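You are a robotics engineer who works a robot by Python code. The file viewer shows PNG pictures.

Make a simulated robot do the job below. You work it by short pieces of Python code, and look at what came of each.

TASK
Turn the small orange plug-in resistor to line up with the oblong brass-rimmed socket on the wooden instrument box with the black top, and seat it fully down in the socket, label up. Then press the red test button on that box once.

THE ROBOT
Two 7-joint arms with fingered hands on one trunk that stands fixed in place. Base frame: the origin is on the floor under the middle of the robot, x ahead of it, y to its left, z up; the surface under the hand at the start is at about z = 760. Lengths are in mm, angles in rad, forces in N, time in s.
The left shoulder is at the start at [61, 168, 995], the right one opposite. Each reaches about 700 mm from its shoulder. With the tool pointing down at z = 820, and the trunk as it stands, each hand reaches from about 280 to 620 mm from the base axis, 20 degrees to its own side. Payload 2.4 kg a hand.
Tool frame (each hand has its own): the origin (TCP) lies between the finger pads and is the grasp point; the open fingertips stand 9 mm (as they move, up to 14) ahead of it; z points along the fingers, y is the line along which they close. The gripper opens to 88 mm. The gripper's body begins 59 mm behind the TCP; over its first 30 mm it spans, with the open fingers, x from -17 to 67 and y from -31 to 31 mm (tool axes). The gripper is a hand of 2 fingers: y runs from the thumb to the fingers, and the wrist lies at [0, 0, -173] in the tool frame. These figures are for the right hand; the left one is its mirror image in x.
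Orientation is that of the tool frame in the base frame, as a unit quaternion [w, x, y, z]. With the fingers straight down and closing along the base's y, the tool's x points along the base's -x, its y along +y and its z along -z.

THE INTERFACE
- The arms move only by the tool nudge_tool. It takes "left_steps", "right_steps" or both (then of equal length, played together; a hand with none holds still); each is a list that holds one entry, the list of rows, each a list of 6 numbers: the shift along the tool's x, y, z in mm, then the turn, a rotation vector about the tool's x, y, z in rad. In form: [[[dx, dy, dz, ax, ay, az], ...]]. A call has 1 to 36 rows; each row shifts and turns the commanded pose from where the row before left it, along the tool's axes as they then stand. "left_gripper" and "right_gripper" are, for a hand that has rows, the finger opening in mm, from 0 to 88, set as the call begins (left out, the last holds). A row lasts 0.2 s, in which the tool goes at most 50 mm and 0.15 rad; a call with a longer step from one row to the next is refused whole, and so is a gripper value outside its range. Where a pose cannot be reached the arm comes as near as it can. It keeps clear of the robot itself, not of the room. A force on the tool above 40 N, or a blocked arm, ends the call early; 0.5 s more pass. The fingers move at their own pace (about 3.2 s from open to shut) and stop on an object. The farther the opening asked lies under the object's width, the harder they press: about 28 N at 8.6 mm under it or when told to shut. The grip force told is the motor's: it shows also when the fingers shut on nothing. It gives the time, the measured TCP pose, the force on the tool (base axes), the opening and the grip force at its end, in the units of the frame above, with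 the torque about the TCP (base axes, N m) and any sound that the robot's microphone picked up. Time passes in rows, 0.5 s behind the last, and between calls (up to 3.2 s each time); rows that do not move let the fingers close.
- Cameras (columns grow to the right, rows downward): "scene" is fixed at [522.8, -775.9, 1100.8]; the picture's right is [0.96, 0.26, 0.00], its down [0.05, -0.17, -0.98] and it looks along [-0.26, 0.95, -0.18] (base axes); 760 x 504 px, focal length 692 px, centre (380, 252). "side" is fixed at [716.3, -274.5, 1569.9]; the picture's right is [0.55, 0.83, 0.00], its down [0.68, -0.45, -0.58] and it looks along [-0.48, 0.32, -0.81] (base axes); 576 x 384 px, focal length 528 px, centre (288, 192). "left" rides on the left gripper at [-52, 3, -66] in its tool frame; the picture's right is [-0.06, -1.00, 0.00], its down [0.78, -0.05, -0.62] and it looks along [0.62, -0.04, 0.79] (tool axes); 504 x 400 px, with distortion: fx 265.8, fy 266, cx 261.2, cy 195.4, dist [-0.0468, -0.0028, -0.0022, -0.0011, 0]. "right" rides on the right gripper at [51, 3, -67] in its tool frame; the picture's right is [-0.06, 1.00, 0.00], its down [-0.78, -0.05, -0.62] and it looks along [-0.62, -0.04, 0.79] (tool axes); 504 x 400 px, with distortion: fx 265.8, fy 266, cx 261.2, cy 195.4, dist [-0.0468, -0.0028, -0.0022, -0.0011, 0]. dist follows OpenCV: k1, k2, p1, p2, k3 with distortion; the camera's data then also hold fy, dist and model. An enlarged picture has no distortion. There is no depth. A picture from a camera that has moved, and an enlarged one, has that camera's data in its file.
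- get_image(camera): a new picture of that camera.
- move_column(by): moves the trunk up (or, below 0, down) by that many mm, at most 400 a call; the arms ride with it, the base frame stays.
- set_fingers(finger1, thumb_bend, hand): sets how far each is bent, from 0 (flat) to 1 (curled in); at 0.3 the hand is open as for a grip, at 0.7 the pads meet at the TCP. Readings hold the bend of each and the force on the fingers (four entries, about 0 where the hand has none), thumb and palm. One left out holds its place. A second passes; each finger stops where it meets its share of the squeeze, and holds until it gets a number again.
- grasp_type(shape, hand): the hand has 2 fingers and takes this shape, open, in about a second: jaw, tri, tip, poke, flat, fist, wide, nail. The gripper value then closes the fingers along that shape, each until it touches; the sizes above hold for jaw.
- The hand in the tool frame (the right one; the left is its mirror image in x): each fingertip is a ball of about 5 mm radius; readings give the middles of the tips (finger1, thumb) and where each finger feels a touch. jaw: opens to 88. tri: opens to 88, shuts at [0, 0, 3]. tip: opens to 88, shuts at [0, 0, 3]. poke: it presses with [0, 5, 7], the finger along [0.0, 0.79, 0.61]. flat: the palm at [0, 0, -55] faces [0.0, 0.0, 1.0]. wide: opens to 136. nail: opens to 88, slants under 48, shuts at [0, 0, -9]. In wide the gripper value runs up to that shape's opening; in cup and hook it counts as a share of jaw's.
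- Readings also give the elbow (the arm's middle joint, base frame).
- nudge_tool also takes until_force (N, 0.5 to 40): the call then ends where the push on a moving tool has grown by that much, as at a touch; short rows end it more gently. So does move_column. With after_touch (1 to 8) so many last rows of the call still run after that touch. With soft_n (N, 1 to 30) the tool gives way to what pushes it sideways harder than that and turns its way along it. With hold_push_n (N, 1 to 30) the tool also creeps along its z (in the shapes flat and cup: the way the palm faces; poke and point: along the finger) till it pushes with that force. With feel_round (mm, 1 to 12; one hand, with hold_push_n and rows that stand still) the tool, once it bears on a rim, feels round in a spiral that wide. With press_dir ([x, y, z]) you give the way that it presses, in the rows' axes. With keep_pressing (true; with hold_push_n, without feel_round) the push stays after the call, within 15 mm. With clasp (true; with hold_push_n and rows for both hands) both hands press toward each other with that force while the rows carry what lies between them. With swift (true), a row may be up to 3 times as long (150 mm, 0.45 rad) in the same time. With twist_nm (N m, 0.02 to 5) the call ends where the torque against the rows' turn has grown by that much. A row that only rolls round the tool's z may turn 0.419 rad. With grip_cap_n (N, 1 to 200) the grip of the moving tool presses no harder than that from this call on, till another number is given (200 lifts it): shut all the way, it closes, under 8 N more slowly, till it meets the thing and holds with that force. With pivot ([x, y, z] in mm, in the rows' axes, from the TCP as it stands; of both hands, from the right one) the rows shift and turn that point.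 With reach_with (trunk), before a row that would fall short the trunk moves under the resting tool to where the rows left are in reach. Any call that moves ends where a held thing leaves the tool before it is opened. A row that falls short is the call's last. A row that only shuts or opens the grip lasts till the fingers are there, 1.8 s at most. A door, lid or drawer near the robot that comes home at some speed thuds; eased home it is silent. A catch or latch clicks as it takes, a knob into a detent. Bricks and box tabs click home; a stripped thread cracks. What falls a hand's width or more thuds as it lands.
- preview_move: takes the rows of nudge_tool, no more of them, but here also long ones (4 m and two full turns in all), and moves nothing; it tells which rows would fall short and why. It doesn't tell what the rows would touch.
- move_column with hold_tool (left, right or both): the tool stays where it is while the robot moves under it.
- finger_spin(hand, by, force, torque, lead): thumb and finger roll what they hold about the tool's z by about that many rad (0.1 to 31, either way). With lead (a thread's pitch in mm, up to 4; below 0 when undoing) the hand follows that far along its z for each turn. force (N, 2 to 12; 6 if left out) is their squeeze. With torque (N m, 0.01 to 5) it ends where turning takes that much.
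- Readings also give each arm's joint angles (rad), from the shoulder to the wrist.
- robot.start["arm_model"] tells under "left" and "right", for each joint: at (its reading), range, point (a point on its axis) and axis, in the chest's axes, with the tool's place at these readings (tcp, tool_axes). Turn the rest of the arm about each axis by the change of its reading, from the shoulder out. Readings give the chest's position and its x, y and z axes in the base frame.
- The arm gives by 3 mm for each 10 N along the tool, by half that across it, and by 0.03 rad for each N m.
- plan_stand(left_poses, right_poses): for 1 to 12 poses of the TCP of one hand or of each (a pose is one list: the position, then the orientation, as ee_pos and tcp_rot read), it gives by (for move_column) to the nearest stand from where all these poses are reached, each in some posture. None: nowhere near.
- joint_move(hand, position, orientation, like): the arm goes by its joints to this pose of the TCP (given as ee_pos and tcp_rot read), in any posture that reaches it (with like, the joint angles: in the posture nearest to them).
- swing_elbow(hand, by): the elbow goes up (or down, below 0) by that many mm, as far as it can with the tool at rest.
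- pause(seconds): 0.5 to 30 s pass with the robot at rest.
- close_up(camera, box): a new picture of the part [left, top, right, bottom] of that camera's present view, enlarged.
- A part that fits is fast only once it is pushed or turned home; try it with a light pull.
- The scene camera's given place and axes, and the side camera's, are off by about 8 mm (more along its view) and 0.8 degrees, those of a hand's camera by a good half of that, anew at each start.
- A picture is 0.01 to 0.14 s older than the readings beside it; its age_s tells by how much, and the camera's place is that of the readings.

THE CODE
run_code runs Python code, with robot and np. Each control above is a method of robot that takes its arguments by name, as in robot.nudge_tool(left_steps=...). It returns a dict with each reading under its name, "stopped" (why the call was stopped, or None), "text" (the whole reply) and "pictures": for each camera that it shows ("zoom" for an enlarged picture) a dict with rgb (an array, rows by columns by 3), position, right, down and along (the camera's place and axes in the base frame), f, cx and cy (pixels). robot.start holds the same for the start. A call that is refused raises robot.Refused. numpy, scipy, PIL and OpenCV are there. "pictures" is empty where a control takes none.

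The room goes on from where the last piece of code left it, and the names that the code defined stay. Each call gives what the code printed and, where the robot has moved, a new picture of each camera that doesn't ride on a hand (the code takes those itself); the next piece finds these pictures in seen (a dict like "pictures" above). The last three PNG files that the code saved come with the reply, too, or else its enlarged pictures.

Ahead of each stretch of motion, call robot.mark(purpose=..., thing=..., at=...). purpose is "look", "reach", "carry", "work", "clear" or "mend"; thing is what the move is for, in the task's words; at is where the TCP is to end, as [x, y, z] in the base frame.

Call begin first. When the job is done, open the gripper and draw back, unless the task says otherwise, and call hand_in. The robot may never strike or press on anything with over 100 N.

Request:
begin()

```text
The code runs in /workdir/runs/start0.
clock: 0.0
left_ee_pos: [349.8, 78.1, 1092.1]
left_tcp_rot: [-0.001, 0.0, 1.0, -0.001]
left_force: [0.1, -0.1, -0.6]
left_moment: [0.0, -0.03, 0.0]
left_opening: 88.2
left_gripper_force: 0.1
left_shape: jaw
left_bend: [0.3, 0.3]
left_finger forces: [0.0, 0.0, 0.0, 0.0, 0.0, 0.1]
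left_fingertips: [[0.3, 49.0, 2.3], [-0.1, -49.9, 2.9]]
left_joint angles: [2.379, 0.522, -1.396, 1.585, 2.189, -2.009, 2.827]
left_elbow: [254.9, 282.0, 1149.3]
right_ee_pos: [354.1, -211.4, 1136.3]
right_tcp_rot: [0.0, 0.0, 1.0, 0.001]
right_force: [0.3, -0.5, -0.3]
right_moment: [0.0, -0.01, -0.02]
right_opening: 88.3
right_gripper_force: 0.1
right_shape: jaw
right_bend: [0.3, 0.3]
right_finger forces: [0.1, 0.2, 0.0, 0.0, 0.0, 0.1]
right_fingertips: [[-0.8, 48.6, 4.2], [0.2, -49.6, 3.4]]
right_joint angles: [2.861, 0.724, -2.053, 1.419, 2.323, -2.012, -0.908]
right_elbow: [165.5, -328.5, 1187.0]
trunk travel left (down, up): [-227.0, 623.0]
chest position: [45.0, -0.5, 997.8]
chest axes: [[0.9859, 0.0001, -0.1675], [0.0, 1.0, 0.0004], [0.1675, -0.0004, 0.9859]]
at 0 s; pictures: scene, side
```

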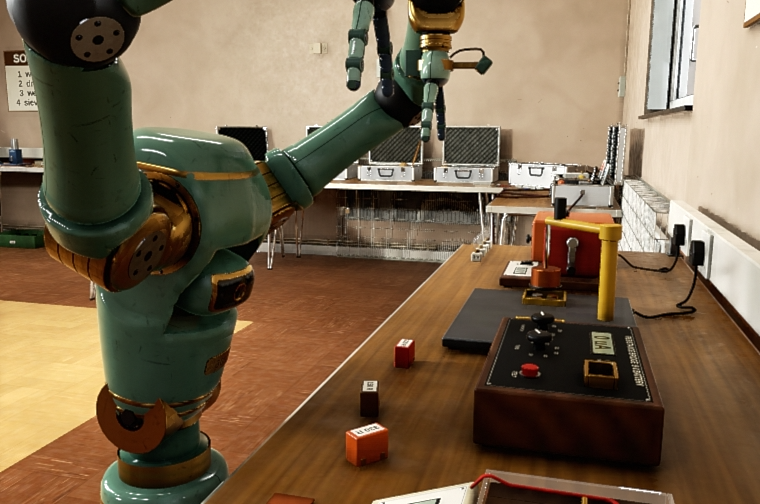

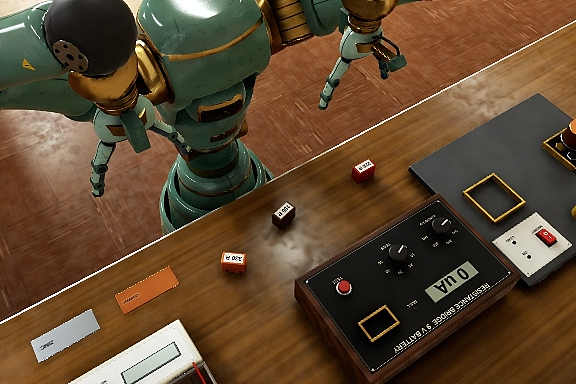

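```python
from PIL import Image
print(robot.start.keys())
for k,v in robot.start['pictures'].items():
    print(k,{a:b for a,b in v.items() if a!='rgb'})
def cu(cam,box,name):
    r=robot.close_up(camera=cam,box=box)
    p=r['pictures']['zoom']
    Image.fromarray(np.asarray(p['rgb']).astype(np.uint8)).save(name)
    print(name,p['rgb'].shape,{a:b for a,b in p.items() if a!='rgb'})
    return p
s1=cu('side',[205,235,265,290],'s1.png')
s2=cu('side',[320,270,416,350],'s2.png')
c1=cu('scene',[325,410,410,480],'c1.png')
```

```text
dict_keys(['stopped', 'text', 'clock', 'left_ee_pos', 'left_tcp_rot', 'left_force', 'left_moment', 'left_opening', 'left_gripper_force', 'left_shape', 'left_bend', 'left_finger forces', 'left_fingertips', 'left_joint angles', 'left_elbow', 'right_ee_pos', 'right_tcp_rot', 'right_force', 'right_moment', 'right_opening', 'right_gripper_force', 'right_shape', 'right_bend', 'right_finger forces', 'right_fingertips', 'right_joint angles', 'right_elbow', 'trunk travel left (down, up)', 'chest position', 'chest axes', 'pictures', 'arm_model'])
scene {'position': array([ 522.8, -775.9, 1100.8]), 'right': array([0.965 , 0.2623, 0.    ]), 'down': array([ 0.0461, -0.1695, -0.9845]), 'along': array([-0.2583,  0.95  , -0.1756]), 'f': 692.4, 'cx': 380.0, 'cy': 252.0, 'age_s': 0.033}
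right {'position': array([ 304.1, -206.7, 1203.5]), 'right': array([ 0.0606,  0.9981, -0.0013]), 'down': array([ 0.7845, -0.0468,  0.6184]), 'along': array([ 0.6171, -0.0386, -0.7859]), 'f': 265.8, 'cx': 261.2, 'cy': 195.4, 'fy': 266.0, 'dist': array([-0.0468, -0.0028, -0.0022, -0.0011,  0.    ]), 'model': 'radial', 'age_s': 0.045}
left {'position': array([ 402.1,   80.2, 1160.1]), 'right': array([ 6.160e-02, -9.981e-01,  2.000e-04]), 'down': array([-0.7833, -0.0482,  0.6197]), 'along': array([-0.6185, -0.0383, -0.7849]), 'f': 265.8, 'cx': 261.2, 'cy': 195.4, 'fy': 266.0, 'dist': array([-0.0468, -0.0028, -0.0022, -0.0011,  0.    ]), 'model': 'radial', 'age_s': 0.016}
side {'position': array([ 716.3, -274.5, 1569.9]), 'right': array([0.5525, 0.8335, 0.    ]), 'down': array([ 0.6789, -0.45  , -0.5802]), 'along': array([-0.4836,  0.3206, -0.8145]), 'f': 527.5, 'cx': 288.0, 'cy': 192.0, 'age_s': 0.043}
s1.png (384, 576, 3) {'position': array([ 716.3, -274.5, 1569.9]), 'right': array([0.5525, 0.8335, 0.    ]), 'down': array([ 0.6789, -0.45  , -0.5802]), 'along': array([-0.4836,  0.3206, -0.8145]), 'f': 3683.0, 'cx': 658.0, 'cy': -300.2, 'age_s': 0.043}
s2.png (384, 576, 3) {'position': array([ 716.3, -274.5, 1569.9]), 'right': array([0.5525, 0.8335, 0.    ]), 'down': array([ 0.6789, -0.45  , -0.5802]), 'along': array([-0.4836,  0.3206, -0.8145]), 'f': 2532.1, 'cx': -96.0, 'cy': -374.4, 'age_s': 0.043}
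c1.png (504, 760, 3) {'position': array([ 522.8, -775.9, 1100.8]), 'right': array([0.965 , 0.2623, 0.    ]), 'down': array([ 0.0461, -0.1695, -0.9845]), 'along': array([-0.2583,  0.95  , -0.1756]), 'f': 4985.0, 'cx': 470.0, 'cy': -1137.6, 'age_s': 0.033}
at 0 s; pictures: s1.png, s2.png, c1.png
```

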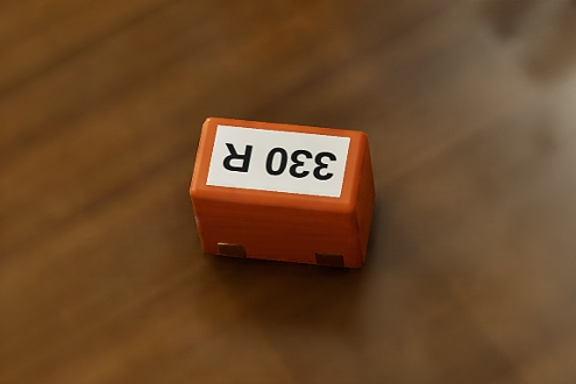

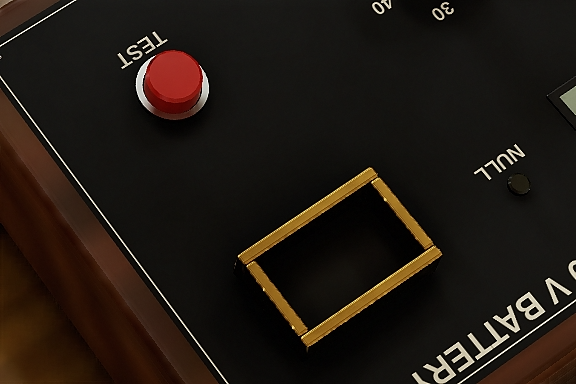

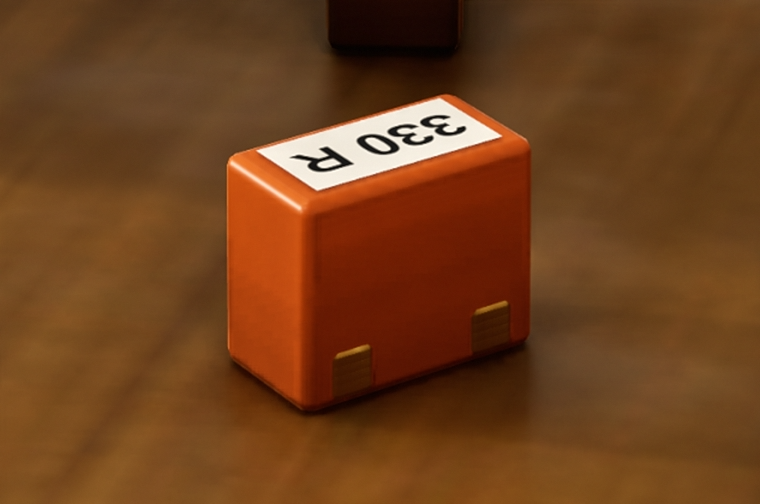

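```python
c2=cu('scene',[505,330,635,410],'c2.png')
def gi(cam,name):
    r=robot.get_image(camera=cam)
    p=r['pictures'][cam]
    Image.fromarray(np.asarray(p['rgb']).astype(np.uint8)).save(name)
    print(name,p['rgb'].shape,{a:b for a,b in p.items() if a!='rgb'})
    return p
r0=gi('right','r0.png'); l0=gi('left','l0.png')
print(robot.start['arm_model']['right'])
```

```text
c2.png (504, 760, 3) {'position': array([ 522.8, -775.9, 1100.8]), 'right': array([0.965 , 0.2623, 0.    ]), 'down': array([ 0.0461, -0.1695, -0.9845]), 'along': array([-0.2583,  0.95  , -0.1756]), 'f': 4047.7, 'cx': -730.8, 'cy': -437.8, 'age_s': 0.033}
r0.png (400, 504, 3) {'position': array([ 304.1, -206.7, 1203.5]), 'right': array([ 0.0606,  0.9981, -0.0013]), 'down': array([ 0.7845, -0.0468,  0.6184]), 'along': array([ 0.6171, -0.0386, -0.7859]), 'f': 265.8, 'cx': 261.2, 'cy': 195.4, 'fy': 266.0, 'dist': array([-0.0468, -0.0028, -0.0022, -0.0011,  0.    ]), 'model': 'radial', 'age_s': 0.045}
l0.png (400, 504, 3) {'position': array([ 402.1,   80.2, 1160.1]), 'right': array([ 6.160e-02, -9.981e-01,  2.000e-04]), 'down': array([-0.7833, -0.0482,  0.6197]), 'along': array([-0.6185, -0.0383, -0.7849]), 'f': 265.8, 'cx': 261.2, 'cy': 195.4, 'fy': 266.0, 'dist': array([-0.0468, -0.0028, -0.0022, -0.0011,  0.    ]), 'model': 'radial', 'age_s': 0.016}
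{'at': [2.86077, 0.72361, -2.05181, 1.41965, 2.32216, -2.01167, -0.90827], 'range': [[-1.15192, 2.96706], [-0.40143, 2.56563], [-2.56563, 2.56563], [0.03491, 2.51327], [-2.86234, 2.86234], [-2.00713, 2.00713], [-3.00197, 3.00197]], 'point': [[16.3, -103.3, 0.0], [16.3, -167.4, 0.0], [33.0, -221.1, 58.5], [88.4, -328.1, 207.1], [141.8, -304.3, 268.1], [248.6, -209.7, 359.9], [258.0, -209.8, 305.7]], 'axis': [[-0.0001, -1.0, 0.0004], [0.9618, -0.0002, -0.2736], [0.205, -0.6617, 0.7211], [-0.7689, 0.347, 0.537], [0.6296, 0.5573, 0.5413], [0.6063, -0.7881, 0.1062], [0.1706, -0.0015, -0.9853]], 'slides': [False, False, False, False, False, False, False], 'tcp': [278.2, -209.9, 189.4], 'tool_axes': [[-0.9853, -0.0006, -0.1706], [-0.0004, 1.0, -0.0016], [0.1706, -0.0015, -0.9853]]}
at 0 s; pictures: c2.png, r0.png, l0.png
```

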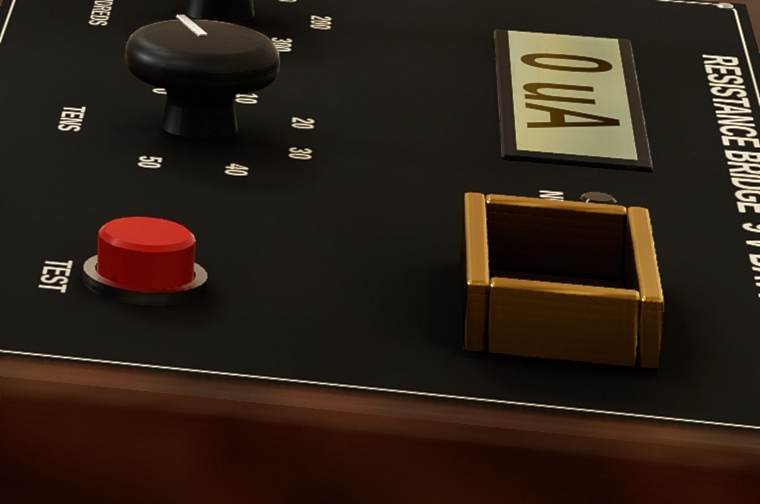

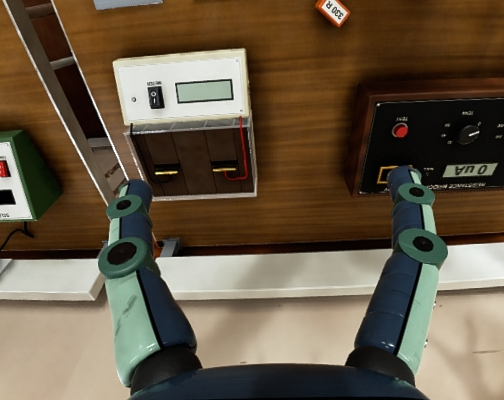

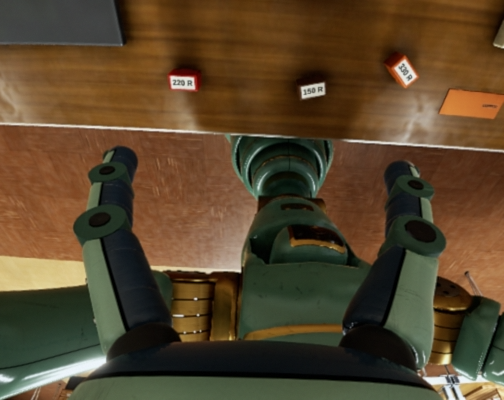

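```python
r1=cu('right',[300,0,370,50],'r1.png')
l1=cu('left',[368,42,438,98],'l1.png')
r2=cu('right',[355,110,455,200],'r2.png')
```

```text
r1.png (396, 504, 3) {'position': array([ 304.1, -206.7, 1203.5]), 'right': array([ 0.0606,  0.9981, -0.0013]), 'down': array([ 0.7845, -0.0468,  0.6184]), 'along': array([ 0.6171, -0.0386, -0.7859]), 'f': 1822.0, 'cx': -270.2, 'cy': 1393.8, 'age_s': 0.045}
l1.png (396, 504, 3) {'position': array([ 402.1,   80.2, 1160.1]), 'right': array([ 6.160e-02, -9.981e-01,  2.000e-04]), 'down': array([-0.7833, -0.0482,  0.6197]), 'along': array([-0.6185, -0.0383, -0.7849]), 'f': 1731.2, 'cx': -702.0, 'cy': 1036.8, 'age_s': 0.016}
r2.png (396, 504, 3) {'position': array([ 304.1, -206.7, 1203.5]), 'right': array([ 0.0606,  0.9981, -0.0013]), 'down': array([ 0.7845, -0.0468,  0.6184]), 'along': array([ 0.6171, -0.0386, -0.7859]), 'f': 1130.6, 'cx': -375.9, 'cy': 373.8, 'age_s': 0.045}
at 0 s; pictures: r1.png, l1.png, r2.png
```

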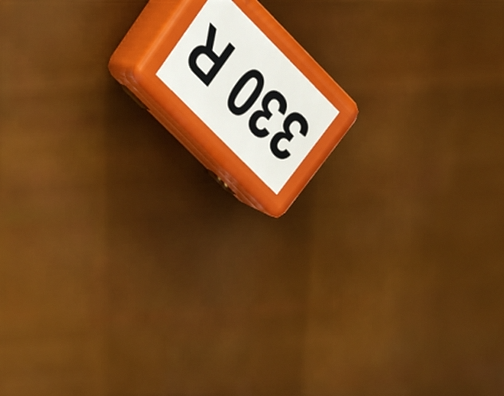

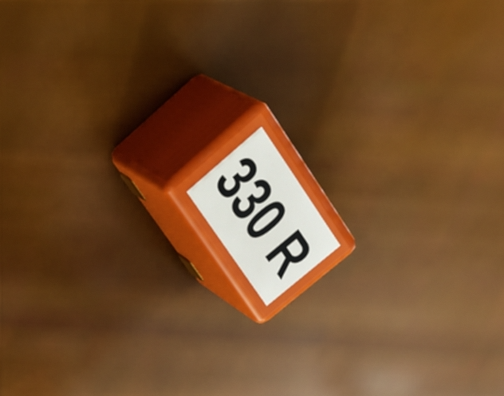

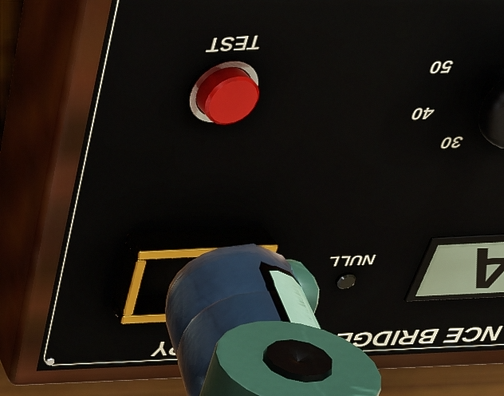

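```python
np.set_printoptions(precision=2,suppress=True,linewidth=150)
def ray(p,uv):
    d=p['along']+p['right']*(uv[0]-p['cx'])/p['f']+p['down']*(uv[1]-p['cy'])/p.get('fy',p['f'])
    return np.array(p['position'],float),d/np.linalg.norm(d)
def tri(obs):
    A=np.zeros((3,3));b=np.zeros(3);rs=[ray(p,uv) for p,uv in obs]
    for o,d in rs:
        M=np.eye(3)-np.outer(d,d);A+=M;b+=M@o
    X=np.linalg.solve(A,b)
    return X,np.array([np.linalg.norm(np.cross(X-o,d)) for o,d in rs])
def onz(p,uv,z):
    o,d=ray(p,uv);return o+d*(z-o[2])/d[2]
lab={'TL':[(s1,(341,197)),(c1,(503,137)),(r1,(277,195)),(l1,(262,127))],
'TR':[(s1,(206,184)),(c1,(317,191)),(r1,(156,73)),(l1,(341,245))],
'BR':[(s1,(217,125)),(c1,(257,150)),(l1,(267,306))],
'BL':[(s1,(350,138)),(c1,(440,98)),(r1,(339,112)),(l1,(187,191))]}
for k,o in lab.items():
    print(k,*tri(o),[onz(p,uv,790) for p,uv in o])
print('button',*tri([(s2,(175,76)),(c2,(147,232)),(r2,(232,96))]))
so={'a(-x,-y)':[(s2,(238,256)),(c2,(467,279)),(r2,(137,251))],'b(+x,-y)':[(s2,(306,346)),(c2,(664,297)),(r2,(121,323))],
'c(+x,+y)':[(s2,(442,253)),(c2,(648,208))],'d(-x,+y)':[(s2,(372,167)),(c2,(465,193)),(r2,(278,245))]}
for k,o in so.items(): print(k,*tri(o))
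print(onz(c1,(305,413),760),onz(c1,(228,355),760),onz(c1,(528,345),760))
```

```text
TL [ 342.87 -109.    791.5 ] [9.03 5.64 3.79 1.94] [array([ 332.39, -110.18,  790.  ]), array([ 348.15, -115.21,  790.  ]), array([ 345.39, -105.52,  790.  ]), array([ 344.59, -109.36,  790.  ])]
TR [ 322.47 -133.59  791.36] [9.31 5.06 4.07 2.56] [array([ 311.67, -135.16,  790.  ]), array([ 327.21, -139.54,  790.  ]), array([ 325.06, -130.06,  790.  ]), array([ 324.79, -133.77,  790.  ])]
BR [ 309.18 -124.94  790.65] [8.52 5.09 3.51] [array([ 299.24, -125.11,  790.  ]), array([ 314.85, -128.83,  790.  ]), array([ 312.49, -123.75,  790.  ])]
BL [330.65 -99.09 791.69] [9.12 5.39 3.64 2.28] [array([ 319.94, -100.29,  790.  ]), array([ 335.65, -104.55,  790.  ]), array([333.03, -95.64, 790.  ]), array([332.62, -99.24, 790.  ])]
button [482.26 -11.06 838.94] [7.63 8.59 2.27]
a(-x,-y) [540.91 -32.08 842.44] [7.84 8.62 2.56]
b(+x,-y) [574.3  -31.87 842.26] [8.6  9.59 3.4 ]
c(+x,+y) [575.09  15.98 843.34] [8.86 8.86]
d(-x,+y) [541.27  19.55 842.25] [8.05 8.93 2.67]
[ 327.65 -147.4   760.  ] [ 311.71 -133.6   760.  ] [ 353.01 -119.16  760.  ]
at 0 s; pictures: none, as the robot has not moved
```

```python
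import cv2
from scipy.spatial.transform import Rotation as Rot
from scipy.ndimage import map_coordinates, gaussian_filter
from scipy.optimize import least_squares
def q2R(q): return Rot.from_quat([q[1],q[2],q[3],q[0]]).as_matrix()
def R2q(R):
    q=Rot.from_matrix(R).as_quat();return [q[3],q[0],q[1],q[2]]
R0=np.diag([-1.,1,-1])
def Rz(deg): return Rot.from_euler('z',deg,degrees=True).as_matrix()
def Rd(deg): return Rz(deg)@R0
def rows_from(p,R,poses):
    rows=[]
    for p2,R2 in poses:
        rows.append([float(x) for x in np.r_[R.T@(np.array(p2)-p),Rot.from_matrix(R.T@R2).as_rotvec()]]);p,R=np.array(p2,float),R2
    return rows
st=robot.start
P=np.array(st['right_ee_pos'],float);Rr=q2R(st['right_tcp_rot'])
for a,b in [(50,90),(-40,0),(-130,-90)]:
    rows=rows_from(P,Rr,[([328,-116,850],Rd(a)),([328,-116,783],Rd(a)),([328,-116,880],Rd(a)),([557,-7,900],Rd(b)),([557,-7,845],Rd(b)),([557,-7,900],Rd(b)),([482,-11,845],Rd(b))])
    print(a,b,robot.preview_move(right_steps=[rows])['text'])
def edge_pts(img,a,b,w=5,n=25,t0=0.12,t1=0.88,sign=0):
    a=np.array(a,float);b=np.array(b,float);d=(b-a)/np.linalg.norm(b-a);nn=np.array([-d[1],d[0]])
    s=np.arange(-w,w+.01,.25);out=[]
    for t in np.linspace(t0,t1,n):
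        c=a+(b-a)*t;pts=c+s[:,None]*nn
        v=map_coordinates(img,[pts[:,1],pts[:,0]],order=1,mode='nearest');g=np.gradient(v)
        g=np.abs(g) if sign==0 else g*sign
        i=g.argmax();m=(np.abs(s-s[i])<=2)&(g>0.4*g[i])
        out.append(c+nn*(s[m]*g[m]).sum()/g[m].sum())
    return np.array(out)
def fitl(pts):
    vx,vy,x,y=cv2.fitLine(pts.astype(np.float32),cv2.DIST_HUBER,0,0.01,0.01).ravel()
    return np.array([-vy,vx,vy*x-vx*y],float)
def quad(p,c,ch=2,w=5):
    img=gaussian_filter(np.asarray(p['rgb'])[:,:,ch].astype(float),0.8)
    L=[fitl(edge_pts(img,c[i],c[(i+1)%4],w)) for i in range(4)]
    o=[np.cross(L[i-1],L[i]) for i in range(4)]
    return np.array([x[:2]/x[2] for x in o])
Q={'s1':quad(s1,[(341,197),(206,184),(217,125),(350,138)]),'c1':quad(c1,[(503,137),(317,191),(257,150),(440,98)]),'l1':quad(l1,[(262,127),(341,245),(267,306),(187,191)])}
print(Q)
f1=cu('scene',[330,10,480,150],'f1.png')
f2=cu('side',[80,100,220,200],'f2.png')
f3=cu('side',[348,298,412,348],'f3.png')
```

```text
50 90 right hand would fall short: row 4, 5, 6 (row 4: the arm is stretched; short by 9.0 mm and 0.017 rad; another posture of the arm reaches the last pose; with reach_with the robot looks for a place from which the rows are in reach)
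right fingertips at the last pose, as now bent (base frame): [[433.0, -11.0, 841.0], [531.0, -11.0, 842.0]]
-40 0 right hand would fall short: row 4, 5, 6 (row 4: the arm is stretched; short by 9.0 mm and 0.017 rad; another posture of the arm reaches the last pose; with reach_with the robot looks for a place from which the rows are in reach)
right fingertips at the last pose, as now bent (base frame): [[482.0, 38.0, 841.0], [482.0, -60.0, 842.0]]
-130 -90 right hand would fall short: row 4, 6 (row 4: the arm is stretched; short by 4.0 mm and 0.017 rad; another posture of the arm reaches the last pose; with reach_with the robot looks for a place from which the rows are in reach)
right fingertips at the last pose, as now bent (base frame): [[531.0, -11.0, 841.0], [433.0, -11.0, 842.0]]
{'s1': array([[339.61, 197.  ],
       [205.59, 184.32],
       [217.29, 124.58],
       [349.83, 137.16]]), 'c1': array([[502.58, 135.8 ],
       [316.55, 190.44],
       [255.34, 150.05],
       [438.91,  97.06]]), 'l1': array([[261.17, 125.7 ],
       [340.21, 245.15],
       [266.2 , 305.74],
       [185.82, 191.35]])}
f1.png (504, 760, 3) {'position': array([ 522.8, -775.9, 1100.8]), 'right': array([0.96, 0.26, 0.  ]), 'down': array([ 0.05, -0.17, -0.98]), 'along': array([-0.26,  0.95, -0.18]), 'f': 2492.5, 'cx': 290.0, 'cy': 871.2, 'age_s': 0.033}
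f2.png (384, 576, 3) {'position': array([ 716.3, -274.5, 1569.9]), 'right': array([0.55, 0.83, 0.  ]), 'down': array([ 0.68, -0.45, -0.58]), 'along': array([-0.48,  0.32, -0.81]), 'f': 2025.7, 'cx': 817.9, 'cy': 353.3, 'age_s': 0.043}
f3.png (384, 576, 3) {'position': array([ 716.3, -274.5, 1569.9]), 'right': array([0.55, 0.83, 0.  ]), 'down': array([ 0.68, -0.45, -0.58]), 'along': array([-0.48,  0.32, -0.81]), 'f': 4051.3, 'cx': -418.6, 'cy': -814.1, 'age_s': 0.043}
at 0 s; pictures: scene, side, f1.png, f2.png, f3.png
```

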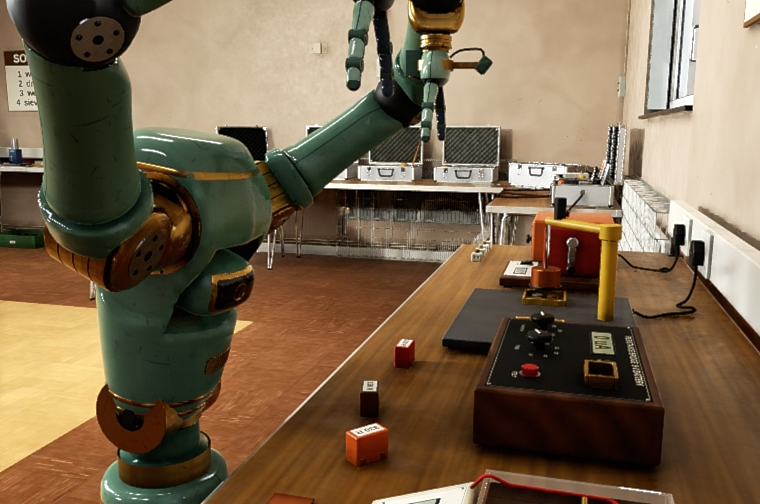

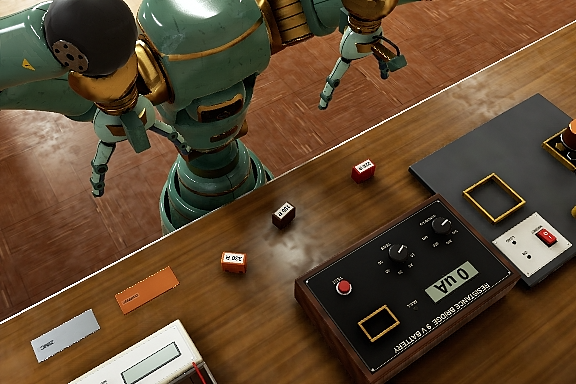

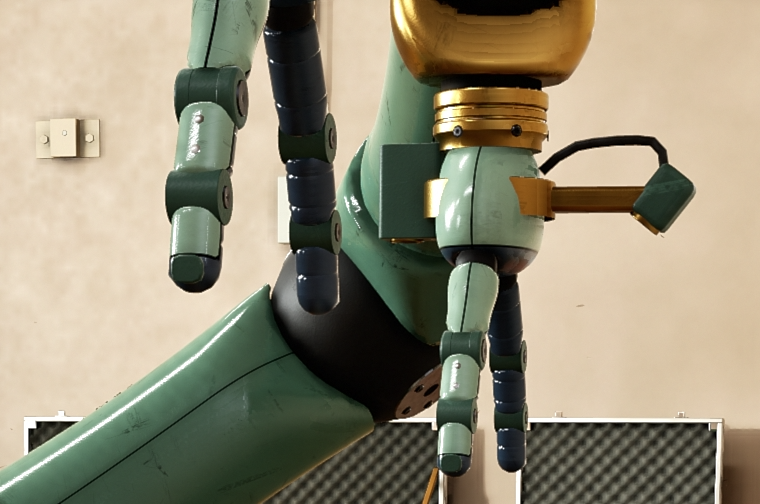

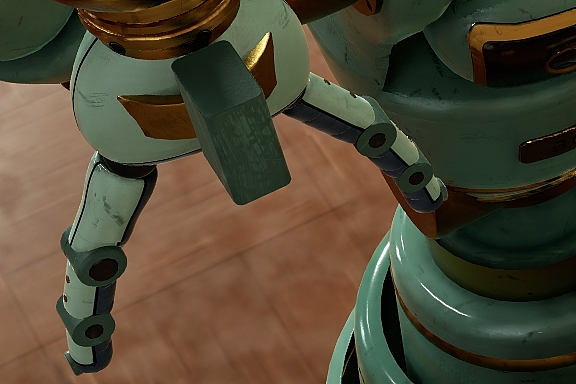

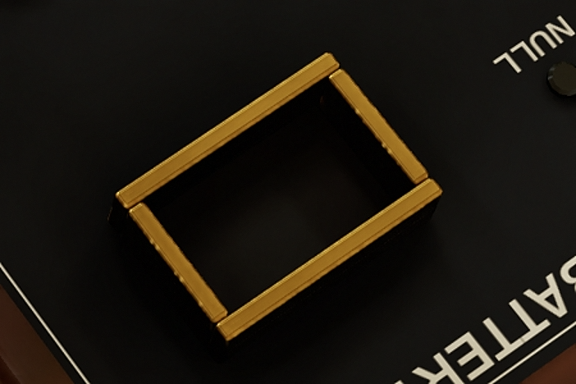

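```python
def pose(p,a): return [float(x) for x in list(p)+R2q(Rd(a))]
for a,b in [(50,90),(-40,0)]:
  for x in (557,575,590,610):
    ps=[pose([328,-116,850],a),pose([328,-116,783],a),pose([x,-7,885],b),pose([x,-7,845],b),pose([482,-11,845],b)]
    r=robot.plan_stand(right_poses=ps);print(a,x,r['text'])
for x in (557,575,590):
    ps=[pose([328,-116,850],50),pose([328,-116,783],50),pose([x,-7,885],90),pose([x,-7,845],90),pose([482,-11,845],90)]
    print('left',x,robot.plan_stand(left_poses=ps)['text'])
for z in (885,870,850):
    rows=rows_from(P,Rr,[([328,-116,850],Rd(50)),([328,-116,783],Rd(50)),([328,-116,880],Rd(50)),([557,-7,z],Rd(90))])
    print(z,robot.preview_move(right_steps=[rows])['text'])
```

```text
50 557 by: None
50 575 by: None
50 590 by: None
50 610 by: None
-40 557 by: None
-40 575 by: None
-40 590 by: None
-40 610 by: None
left 557 by: None
left 575 by: None
left 590 by: None
885 right hand would fall short: row 4 (row 4: the arm is stretched; short by 7.0 mm and 0.017 rad; the last pose is in reach with the trunk moved by -50.0 mm; with reach_with the robot looks for a place from which the rows are in reach)
right fingertips at the last pose, as now bent (base frame): [[508.0, -7.0, 881.0], [606.0, -7.0, 882.0]]
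870 right hand would fall short: row 4 (row 4: the arm is stretched; short by 5.0 mm and 0.017 rad; another posture of the arm reaches the last pose; with reach_with the robot looks for a place from which the rows are in reach)
right fingertips at the last pose, as now bent (base frame): [[508.0, -7.0, 866.0], [606.0, -7.0, 867.0]]
850 right hand would fall short: row 4 (row 4: the arm is stretched; short by 4.0 mm and 0.017 rad; another posture of the arm reaches the last pose; with reach_with the robot looks for a place from which the rows are in reach)
right fingertips at the last pose, as now bent (base frame): [[508.0, -7.0, 846.0], [606.0, -7.0, 847.0]]
at 0 s; pictures: scene, side
```

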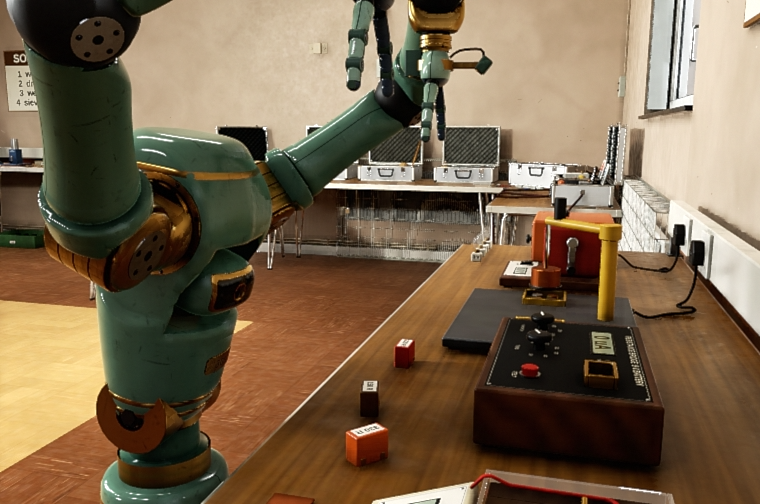

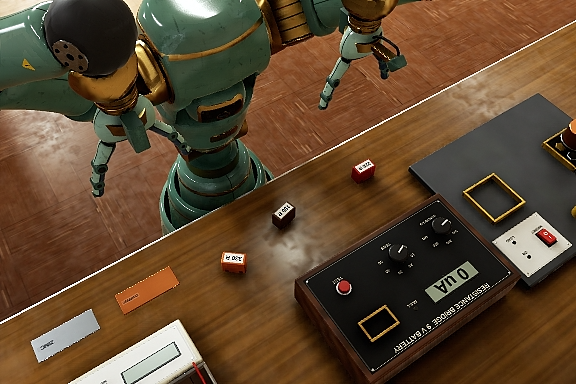

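```python
for p,a in [([328,-116,850],50),([328,-116,783],50),([557,-7,885],90),([557,-7,845],90),([570,-7,845],90),([590,-7,845],90),([482,-11,845],90)]:
    print(p,robot.plan_stand(right_poses=[pose(p,a)])['text'],robot.plan_stand(left_poses=[pose(p,a)])['text'])
def Rt(a,t): return Rd(a)@Rot.from_euler('y',-t,degrees=True).as_matrix()
print(Rt(90,20),Rt(0,20))
for a,b in [(50,90),(-40,0)]:
  for t in (10,15,20,25,30):
   for x in (557,567):
    rows=rows_from(P,Rr,[([328,-116,850],Rt(a,t)),([328,-116,783],Rt(a,t)),([328,-116,880],Rt(a,t)),([x,-7,885],Rt(b,t)),([x,-7,845],Rt(b,t))])
    print(a,t,x,robot.preview_move(right_steps=[rows])['text'].split('\n')[0])
am=robot.start['arm_model']['right']
def fk(q,st=st,full=False):
    T=np.eye(4);pts=[]
    for i in range(7):
        ax=np.array(am['axis'][i]);pt=np.array(am['point'][i]);pts.append(T[:3,:3]@pt+T[:3,3])
        Rm=Rot.from_rotvec(ax/np.linalg.norm(ax)*(q[i]-am['at'][i])).as_matrix()
        A=np.eye(4);A[:3,:3]=Rm;A[:3,3]=pt-Rm@pt;T=T@A
    C=np.array(st['chest axes']).T;c=np.array(st['chest position'])
    p=c+C@(T[:3,:3]@np.array(am['tcp'])+T[:3,3]);R=C@T[:3,:3]@np.array(am['tool_axes']).T
    return (p,R,[c+C@x for x in pts]) if full else (p,R)
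print(fk(am['at'],full=True))
```

```text
[328, -116, 850] by: 0.0 by: 0.0
[328, -116, 783] by: 0.0 by: 0.0
[557, -7, 885] by: None by: None
[557, -7, 845] by: None by: None
[570, -7, 845] by: None by: None
[590, -7, 845] by: None by: None
[482, -11, 845] by: 0.0 by: 0.0
[[-0.   -1.    0.  ]
 [-0.94  0.    0.34]
 [-0.34  0.   -0.94]] [[-0.94  0.    0.34]
 [ 0.    1.    0.  ]
 [-0.34  0.   -0.94]]
50 10 557 every row is in reach
50 10 567 right hand would fall short: row 4 (row 4: the arm is stretched; short by 7.0 mm and 0.017 rad; another posture of the arm reaches the last pose; with reach_with the robot looks for a place from which the rows are in reach)
50 15 557 every row is in reach
50 15 567 right hand would fall short: row 4 (row 4: the arm is stretched; short by 5.0 mm and 0.017 rad; another posture of the arm reaches the last pose; with reach_with the robot looks for a place from which the rows are in reach)
50 20 557 every row is in reach
50 20 567 every row is in reach
50 25 557 every row is in reach
50 25 567 every row is in reach
50 30 557 right hand would fall short: row 1, 3 (row 1: joint 4 at its end (1 is at the shoulder); short by 11.0 mm and 0.035 rad; another posture of the arm reaches the last pose; with reach_with the robot looks for a place from which the rows are in reach)
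50 30 567 right hand would fall short: row 1, 3 (row 1: joint 4 at its end (1 is at the shoulder); short by 11.0 mm and 0.035 rad; another posture of the arm reaches the last pose; with reach_with the robot looks for a place from which the rows are in reach)
-40 10 557 every row is in reach
-40 10 567 every row is in reach
-40 15 557 every row is in reach
-40 15 567 every row is in reach
-40 20 557 every row is in reach
-40 20 567 every row is in reach
-40 25 557 every row is in reach
-40 25 567 every row is in reach
-40 30 557 every row is in reach
-40 30 567 every row is in reach
(array([ 351.  , -210.45, 1137.85]), array([[-1., -0.,  0.],
       [-0.,  1., -0.],
       [-0., -0., -1.]]), [array([  61.07, -103.8 ,  995.03]), array([  61.07, -167.9 ,  995.  ]), array([  87.33, -221.62, 1049.86]), array([ 166.84, -328.67, 1187.04]), array([ 229.71, -304.89, 1238.25]), array([ 350.38, -210.32, 1310.9 ]), array([ 350.57, -210.4 , 1255.89])])
at 0 s; pictures: scene, side
```

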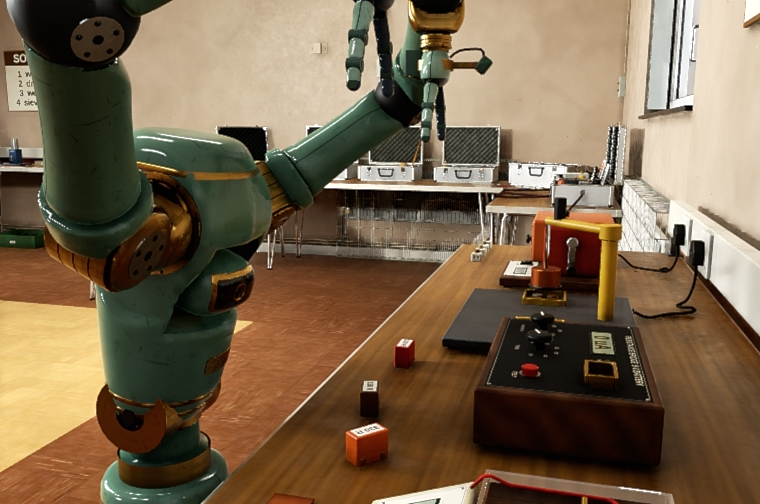

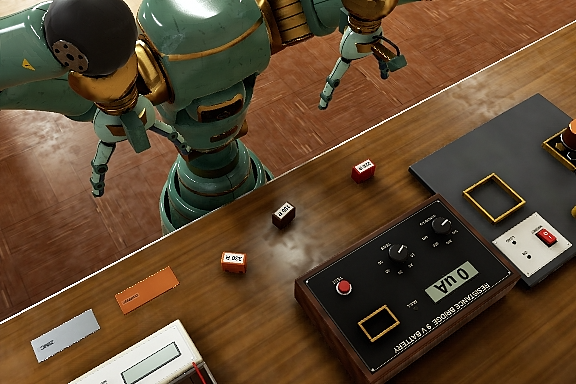

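```python
from scipy.spatial.transform import Slerp
def ease(n): 
    t=np.arange(1,n+1)/n;return t*t*(3-2*t)
def line(p2,R2,n,lin=False):
    sl=Slerp([0,1],Rot.from_matrix([Rr,R2]))
    ss=np.arange(1,n+1)/n if lin else ease(n)
    return [(P+(np.array(p2)-P)*s,sl(min(s,1)).as_matrix()) for s in ss]
def show(r):
    print('\n'.join(l for l in r['text'].split('\n') if not l.startswith('left')));print('stopped',r['stopped'])
def go(poses,**kw):
    global P,Rr,last
    rows=rows_from(P,Rr,poses)
    pv=robot.preview_move(right_steps=[rows])['text']
    assert pv.startswith('every row'),pv
    r=robot.nudge_tool(right_steps=[rows],**kw);last=r
    P,Rr=np.array(poses[-1][0],float),poses[-1][1]
    show(r)
    print('err',np.array(r['right_ee_pos'])-P,np.degrees(Rot.from_matrix(q2R(r['right_tcp_rot'])@Rr.T).as_rotvec()))
    if r['stopped']: P,Rr=np.array(r['right_ee_pos'],float),q2R(r['right_tcp_rot'])
    return r
TILT=12
Rg=Rt(-39.7,TILT)
pre=np.array([328.5,-115,791])-Rg[:,2]*48
robot.mark(purpose='reach',thing='small orange plug-in resistor',at=[328.5,-115,791])
rA=go(line(pre,Rg,14),right_gripper=60)
hA=gi('right','hA.png')
```

```text
clock: 3.5
right_ee_pos: [319.6, -108.2, 837.2]
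right_tcp_rot: [0.099, 0.335, 0.936, -0.035]
right_force: [0.5, -0.2, -0.7]
right_moment: [0.0, 0.02, -0.03]
right_opening: 59.5
right_gripper_force: 0.0
right_shape: jaw
right_bend: [0.43, 0.43]
right_finger forces: [0.1, 0.1, 0.0, 0.0, 0.0, 0.0]
right_fingertips: [[-0.4, 34.8, 3.7], [0.6, -35.6, 3.1]]
right_joint angles: [2.367, 0.63, -2.18, 2.391, 1.618, -1.216, 0.74]
right_elbow: [255.6, -307.5, 1120.3]
right joints allow a turn about the tool's z of: [2.269, -3.665]
trunk travel left (down, up): [-227.0, 623.0]
chest position: [45.4, -0.1, 999.3]
chest axes: [[0.986, 0.0, -0.167], [0.0, 1.0, 0.0001], [0.167, -0.0001, 0.986]]
stopped None
err [-1.22  0.43 -0.75] [-0.   -0.07  0.32]
hA.png (400, 504, 3) {'position': array([273.4, -67.2, 894.1]), 'right': array([0.68, 0.73, 0.01]), 'down': array([ 0.46, -0.44,  0.77]), 'along': array([ 0.57, -0.52, -0.64]), 'f': 265.8, 'cx': 261.2, 'cy': 195.4, 'fy': 266.0, 'dist': array([-0.05, -0.  , -0.  , -0.  ,  0.  ]), 'model': 'radial', 'age_s': 0.045}
at 4 s; pictures: scene, side, hA.png
```

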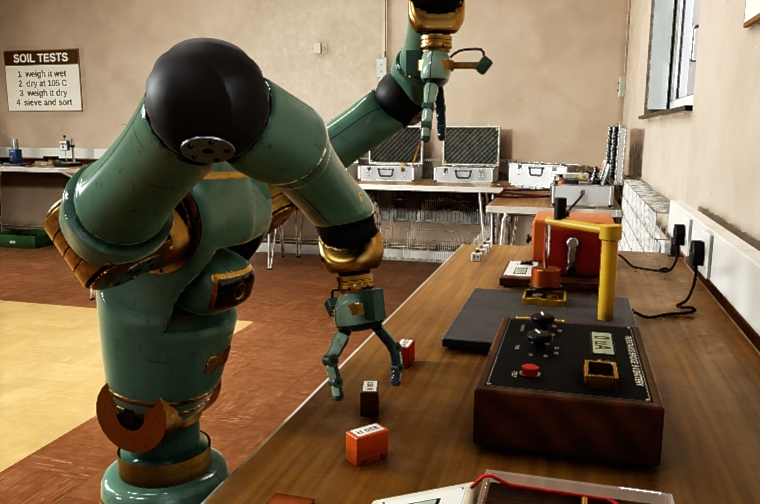

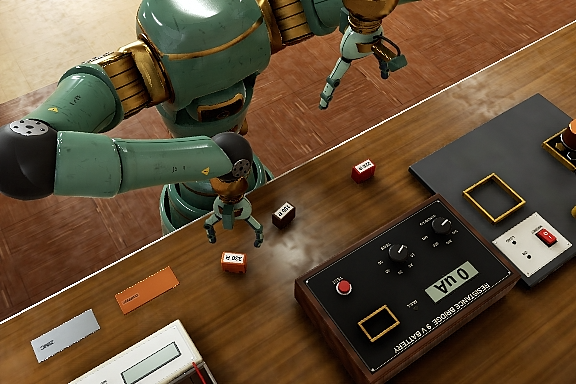

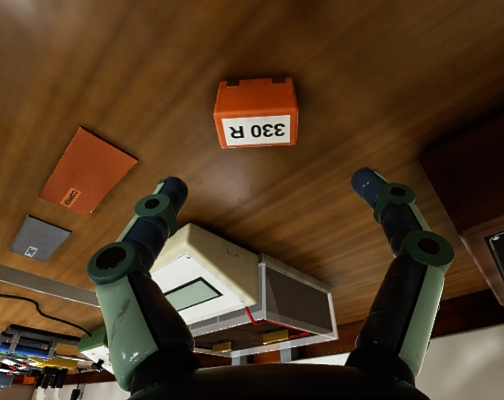

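```python
hA1=cu('right',[200,65,312,160],'hA1.png')
cA=cu('scene',[305,345,435,475],'cA.png')
sA=cu('side',[195,215,275,280],'sA.png')
```

```text
hA1.png (396, 504, 3) {'position': array([273.4, -67.2, 894.1]), 'right': array([0.68, 0.73, 0.01]), 'down': array([ 0.46, -0.44,  0.77]), 'along': array([ 0.57, -0.52, -0.64]), 'f': 1092.5, 'cx': 273.3, 'cy': 541.0, 'age_s': 0.045}
cA.png (504, 760, 3) {'position': array([ 522.8, -775.9, 1100.8]), 'right': array([0.96, 0.26, 0.  ]), 'down': array([ 0.05, -0.17, -0.98]), 'along': array([-0.26,  0.95, -0.18]), 'f': 2684.2, 'cx': 418.8, 'cy': -360.6, 'age_s': 0.033}
sA.png (384, 576, 3) {'position': array([ 716.3, -274.5, 1569.9]), 'right': array([0.55, 0.83, 0.  ]), 'down': array([ 0.68, -0.45, -0.58]), 'along': array([-0.48,  0.32, -0.81]), 'f': 3116.4, 'cx': 601.1, 'cy': -135.9, 'age_s': 0.043}
at 4 s; pictures: hA1.png, cA.png, sA.png
```

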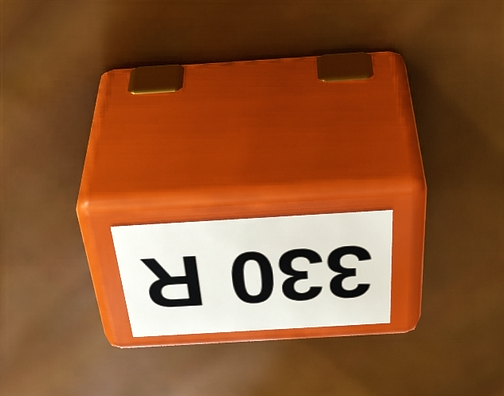

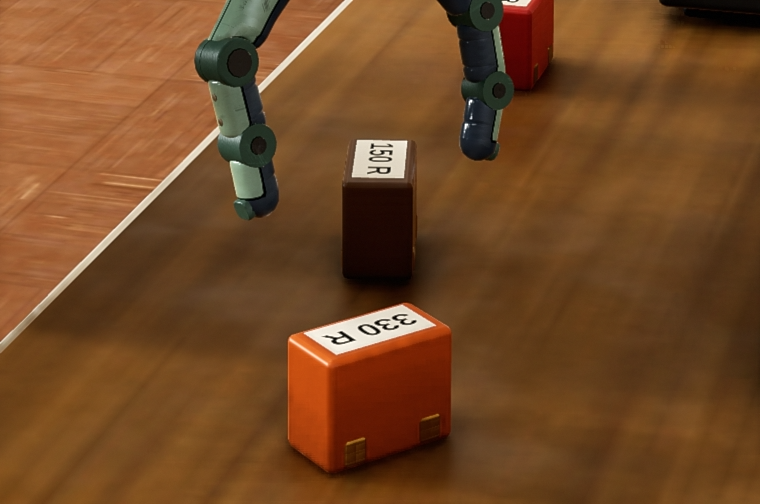

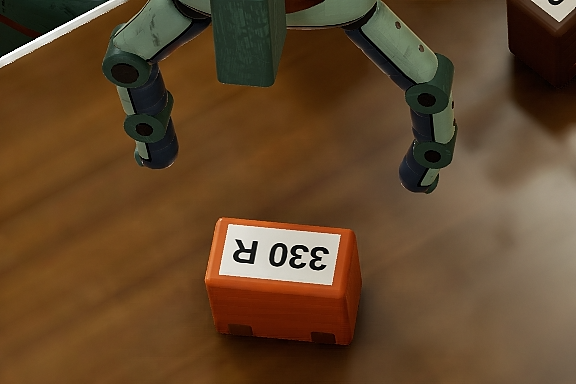

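```python
hA2=cu('right',[120,140,430,260],'hA2.png')
lA=gi('left','lA.png')
lA1=cu('left',[360,30,504,160],'lA1.png')
```

```text
hA2.png (396, 504, 3) {'position': array([273.4, -67.2, 894.1]), 'right': array([0.68, 0.73, 0.01]), 'down': array([ 0.46, -0.44,  0.77]), 'along': array([ 0.57, -0.52, -0.64]), 'f': 422.6, 'cx': 228.1, 'cy': 189.5, 'age_s': 0.045}
lA.png (400, 504, 3) {'position': array([ 401.9,   80.8, 1160.3]), 'right': array([ 0.06, -1.  , -0.  ]), 'down': array([-0.78, -0.05,  0.62]), 'along': array([-0.62, -0.04, -0.78]), 'f': 265.8, 'cx': 261.2, 'cy': 195.4, 'fy': 266.0, 'dist': array([-0.05, -0.  , -0.  , -0.  ,  0.  ]), 'model': 'radial', 'age_s': 0.016}
lA1.png (396, 504, 3) {'position': array([ 401.9,   80.8, 1160.3]), 'right': array([ 0.06, -1.  , -0.  ]), 'down': array([-0.78, -0.05,  0.62]), 'along': array([-0.62, -0.04, -0.78]), 'f': 743.6, 'cx': -253.6, 'cy': 495.0, 'age_s': 0.016}
at 4 s; pictures: hA2.png, lA.png, lA1.png
```

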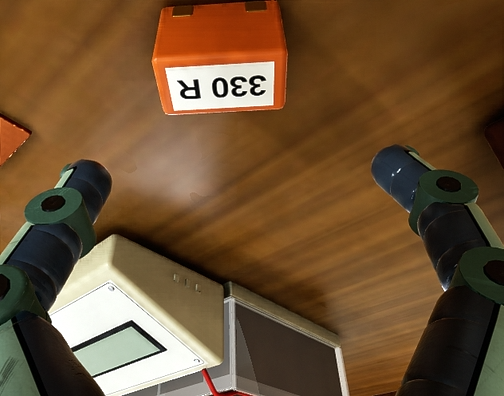

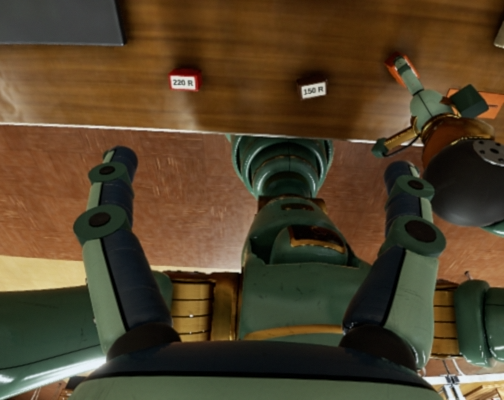

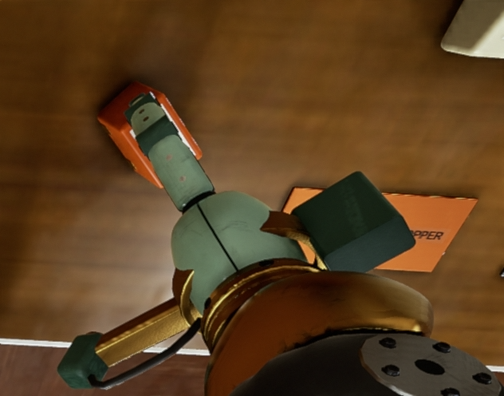

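```python
CAMS=['scene','side','right','left']
def proj(p,X,off=np.zeros(6)):
    Rc=np.c_[p['right'],p['down'],p['along']]
    Y=(np.atleast_2d(X)-p['position'])@Rc
    Y=(Y-off[:3])@Rot.from_rotvec(np.radians(off[3:])).as_matrix()
    return np.c_[p['cx']+p['f']*Y[:,0]/Y[:,2],p['cy']+p['f']*Y[:,1]/Y[:,2]]
def tool2base(r,X,h='right'): return np.array(r[h+'_ee_pos'])+np.atleast_2d(X)@q2R(r[h+'_tcp_rot']).T
Q['hA1']=quad(hA1,[(390,323),(133,337),(111,227),(392,210)])
print(Q['hA1'])
def labpts(v): # TL,TR,BR,BL ; local x along length (towards the '3'), y across
    L,W=v[4]/2,v[5]/2
    return v[:3]+np.array([[L,-W,0],[-L,-W,0],[-L,W,0],[L,W,0]])@Rz(v[3]).T
def socpts(v):
    L,W=v[4]/2,v[5]/2
    return v[:3]+np.array([[-L,W,0],[-L,-W,0],[L,-W,0],[L,W,0]])@Rz(v[3]).T
tipsA=tool2base(rA,[[0,-35.4,3.4],[0,34.7,3.4]]);tips0=tool2base(st,[[0,-49.7,3.2],[0,48.9,3.2]]);tips0l=tool2base(st,[[0,-49.7,3.2],[0,48.9,3.2]],'left')
known=[('right',hA2,tipsA,[(90,182),(395,168)],2.5),('scene',cA,tipsA,[(260,200),(478,143)],3),('side',sA,tipsA,[(160,151),(418,174)],3),
('scene',f1,tips0,[(196,268),(318,292)],4),('scene',f1,tips0l,[(456,461),(511,458)],4),('side',f2,tips0,[(90,351),(421,191)],4)]
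labobs=[('side',s1,[0,1,2,3],Q['s1'],1),('scene',c1,[0,1,2,3],Q['c1'],1.5),('left',l1,[0,1,2,3],Q['l1'],1),('right',r1,[0,1,3],np.array([(276.5,194.5),(155.5,72.5),(338.5,111.5)]),4),('right',hA1,[0,1,2,3],Q['hA1'],1.5)]
socobs=[('side',s2,[0,1,2,3],[(237,256),(306,346),(442,253),(372,166)],2),('scene',c2,[0,1,2,3],[(467,279),(664,297),(648,208),(465,193)],3),('right',r2,[0,1,3],[(137,251),(121,323),(278,245)],2.5)]
butobs=[('side',s2,(175,76),2),('scene',c2,(147,232),2),('right',r2,(232,96),2.5)]
def res(x):
    off={c:x[6*i:6*i+6] for i,c in enumerate(CAMS)};o=[]
    for c in CAMS: o.append(off[c]/(np.array([6,6,9,.6,.6,.6])*(1 if c in('scene','side') else .55)))
    for c,p,X,uv,s in known: o.append(((proj(p,X,off[c])-uv)/s).ravel())
    for c,p,i,uv,s in labobs: o.append(((proj(p,labpts(x[24:30])[i],off[c])-uv)/s).ravel())
    for c,p,i,uv,s in socobs: o.append(((proj(p,socpts(x[30:36])[i],off[c])-uv)/s).ravel())
    for c,p,uv,s in butobs: o.append(((proj(p,x[36:39],off[c])-uv)/s).ravel())
    return np.concatenate(o)
x0=np.r_[np.zeros(24),328,-116,791,50,32,16,557,-7,842,90,50,33,482,-11,839]
sol=least_squares(res,x0);X=sol.x;sd=np.sqrt(np.diag(np.linalg.inv(sol.jac.T@sol.jac)))
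print(X[:24].reshape(4,6));print('label',X[24:30],sd[24:30]);print('soc',X[30:36],sd[30:36]);print('but',X[36:39]);print(sol.fun)
OFF={c:X[6*i:6*i+6] for i,c in enumerate(CAMS)}
def cam(p,c):
    off=OFF[c];Rc=np.c_[p['right'],p['down'],p['along']];R2=Rc@Rot.from_rotvec(np.radians(off[3:])).as_matrix()
    q=dict(p);q['position']=p['position']+Rc@off[:3];q['right'],q['down'],q['along']=R2.T;return q
def boxdraw(p,c,boxes,name):
    im=np.ascontiguousarray(np.asarray(p['rgb']).astype(np.uint8)).copy()
    for top,Rm,L,W,H,col in boxes:
        V=np.array([[a*L/2,b*W/2,-h*H] for h in(0,1) for a,b in[(1,1),(1,-1),(-1,-1),(-1,1)]])@Rm.T+top
        uv=(proj(p,V,OFF[c])*16).round().astype(int)
        for i,j in [(0,1),(1,2),(2,3),(3,0),(4,5),(5,6),(6,7),(7,4),(0,4),(1,5),(2,6),(3,7)]:
            cv2.line(im,tuple(map(int,uv[i])),tuple(map(int,uv[j])),col,1,cv2.LINE_AA,4)
    Image.fromarray(im).save(name)
B=[(X[24:27],Rz(X[27]),40,23,32,(0,255,0))]
boxdraw(hA1,'right',B,'o1.png');boxdraw(c1,'scene',B,'o2.png');boxdraw(l1,'left',B,'o3.png')
```

```text
[[389.83 322.54]
 [132.69 336.63]
 [109.78 226.16]
 [392.33 209.4 ]]
[[ -5.11  -2.94  14.05  -0.08  -0.28  -0.15]
 [  3.87   1.12  -0.02  -0.1   -0.02  -0.05]
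 [ -1.65  -3.17 -10.92  -0.21  -0.53  -0.02]
 [ -0.91   4.96  -0.14  -0.31  -0.11   0.25]]
label [ 321.61 -116.71  792.34   50.44   31.94   15.99] [0.35 0.37 0.43 0.24 0.15 0.13]
soc [553.74  -5.94 843.6   89.82  51.59  33.36] [0.62 1.16 0.78 0.41 0.55 0.39]
but [478.62 -10.39 839.71]
[-0.85 -0.49  1.56 -0.13 -0.47 -0.25  0.64  0.19 -0.   -0.16 -0.03 -0.09 -0.5  -0.96 -2.21 -0.64 -1.62 -0.06 -0.28  1.5  -0.03 -0.93 -0.34  0.76
  0.34  0.02 -0.14 -0.5   0.22 -0.26 -0.18  0.13  0.33 -0.08 -0.41 -0.06 -0.54 -0.54 -0.23 -0.64  0.29  0.28  0.62  0.17 -0.26 -0.04  0.55  0.26
 -0.34 -0.12  0.13 -0.22  0.23  0.23 -0.13  0.18 -0.49 -0.31  0.3   0.08  0.46  0.21  0.15  0.03  0.2  -0.35  0.13  0.06 -0.25  0.44 -0.11 -0.04
 -0.3  -0.49 -0.38 -0.05 -0.08 -0.39  0.22 -0.19 -0.11  0.04 -0.27  0.19  0.25 -0.08 -0.01 -0.44  0.44  0.31  0.22  0.36 -0.41  0.05  0.38  0.58
 -0.59  0.59 -0.26 -0.56  0.15 -0.84  0.46  0.16 -0.49 -0.12 -0.19 -0.11  0.   -0.46 -0.5   0.48  0.2   1.73]
at 4 s; pictures: o1.png, o2.png, o3.png
```

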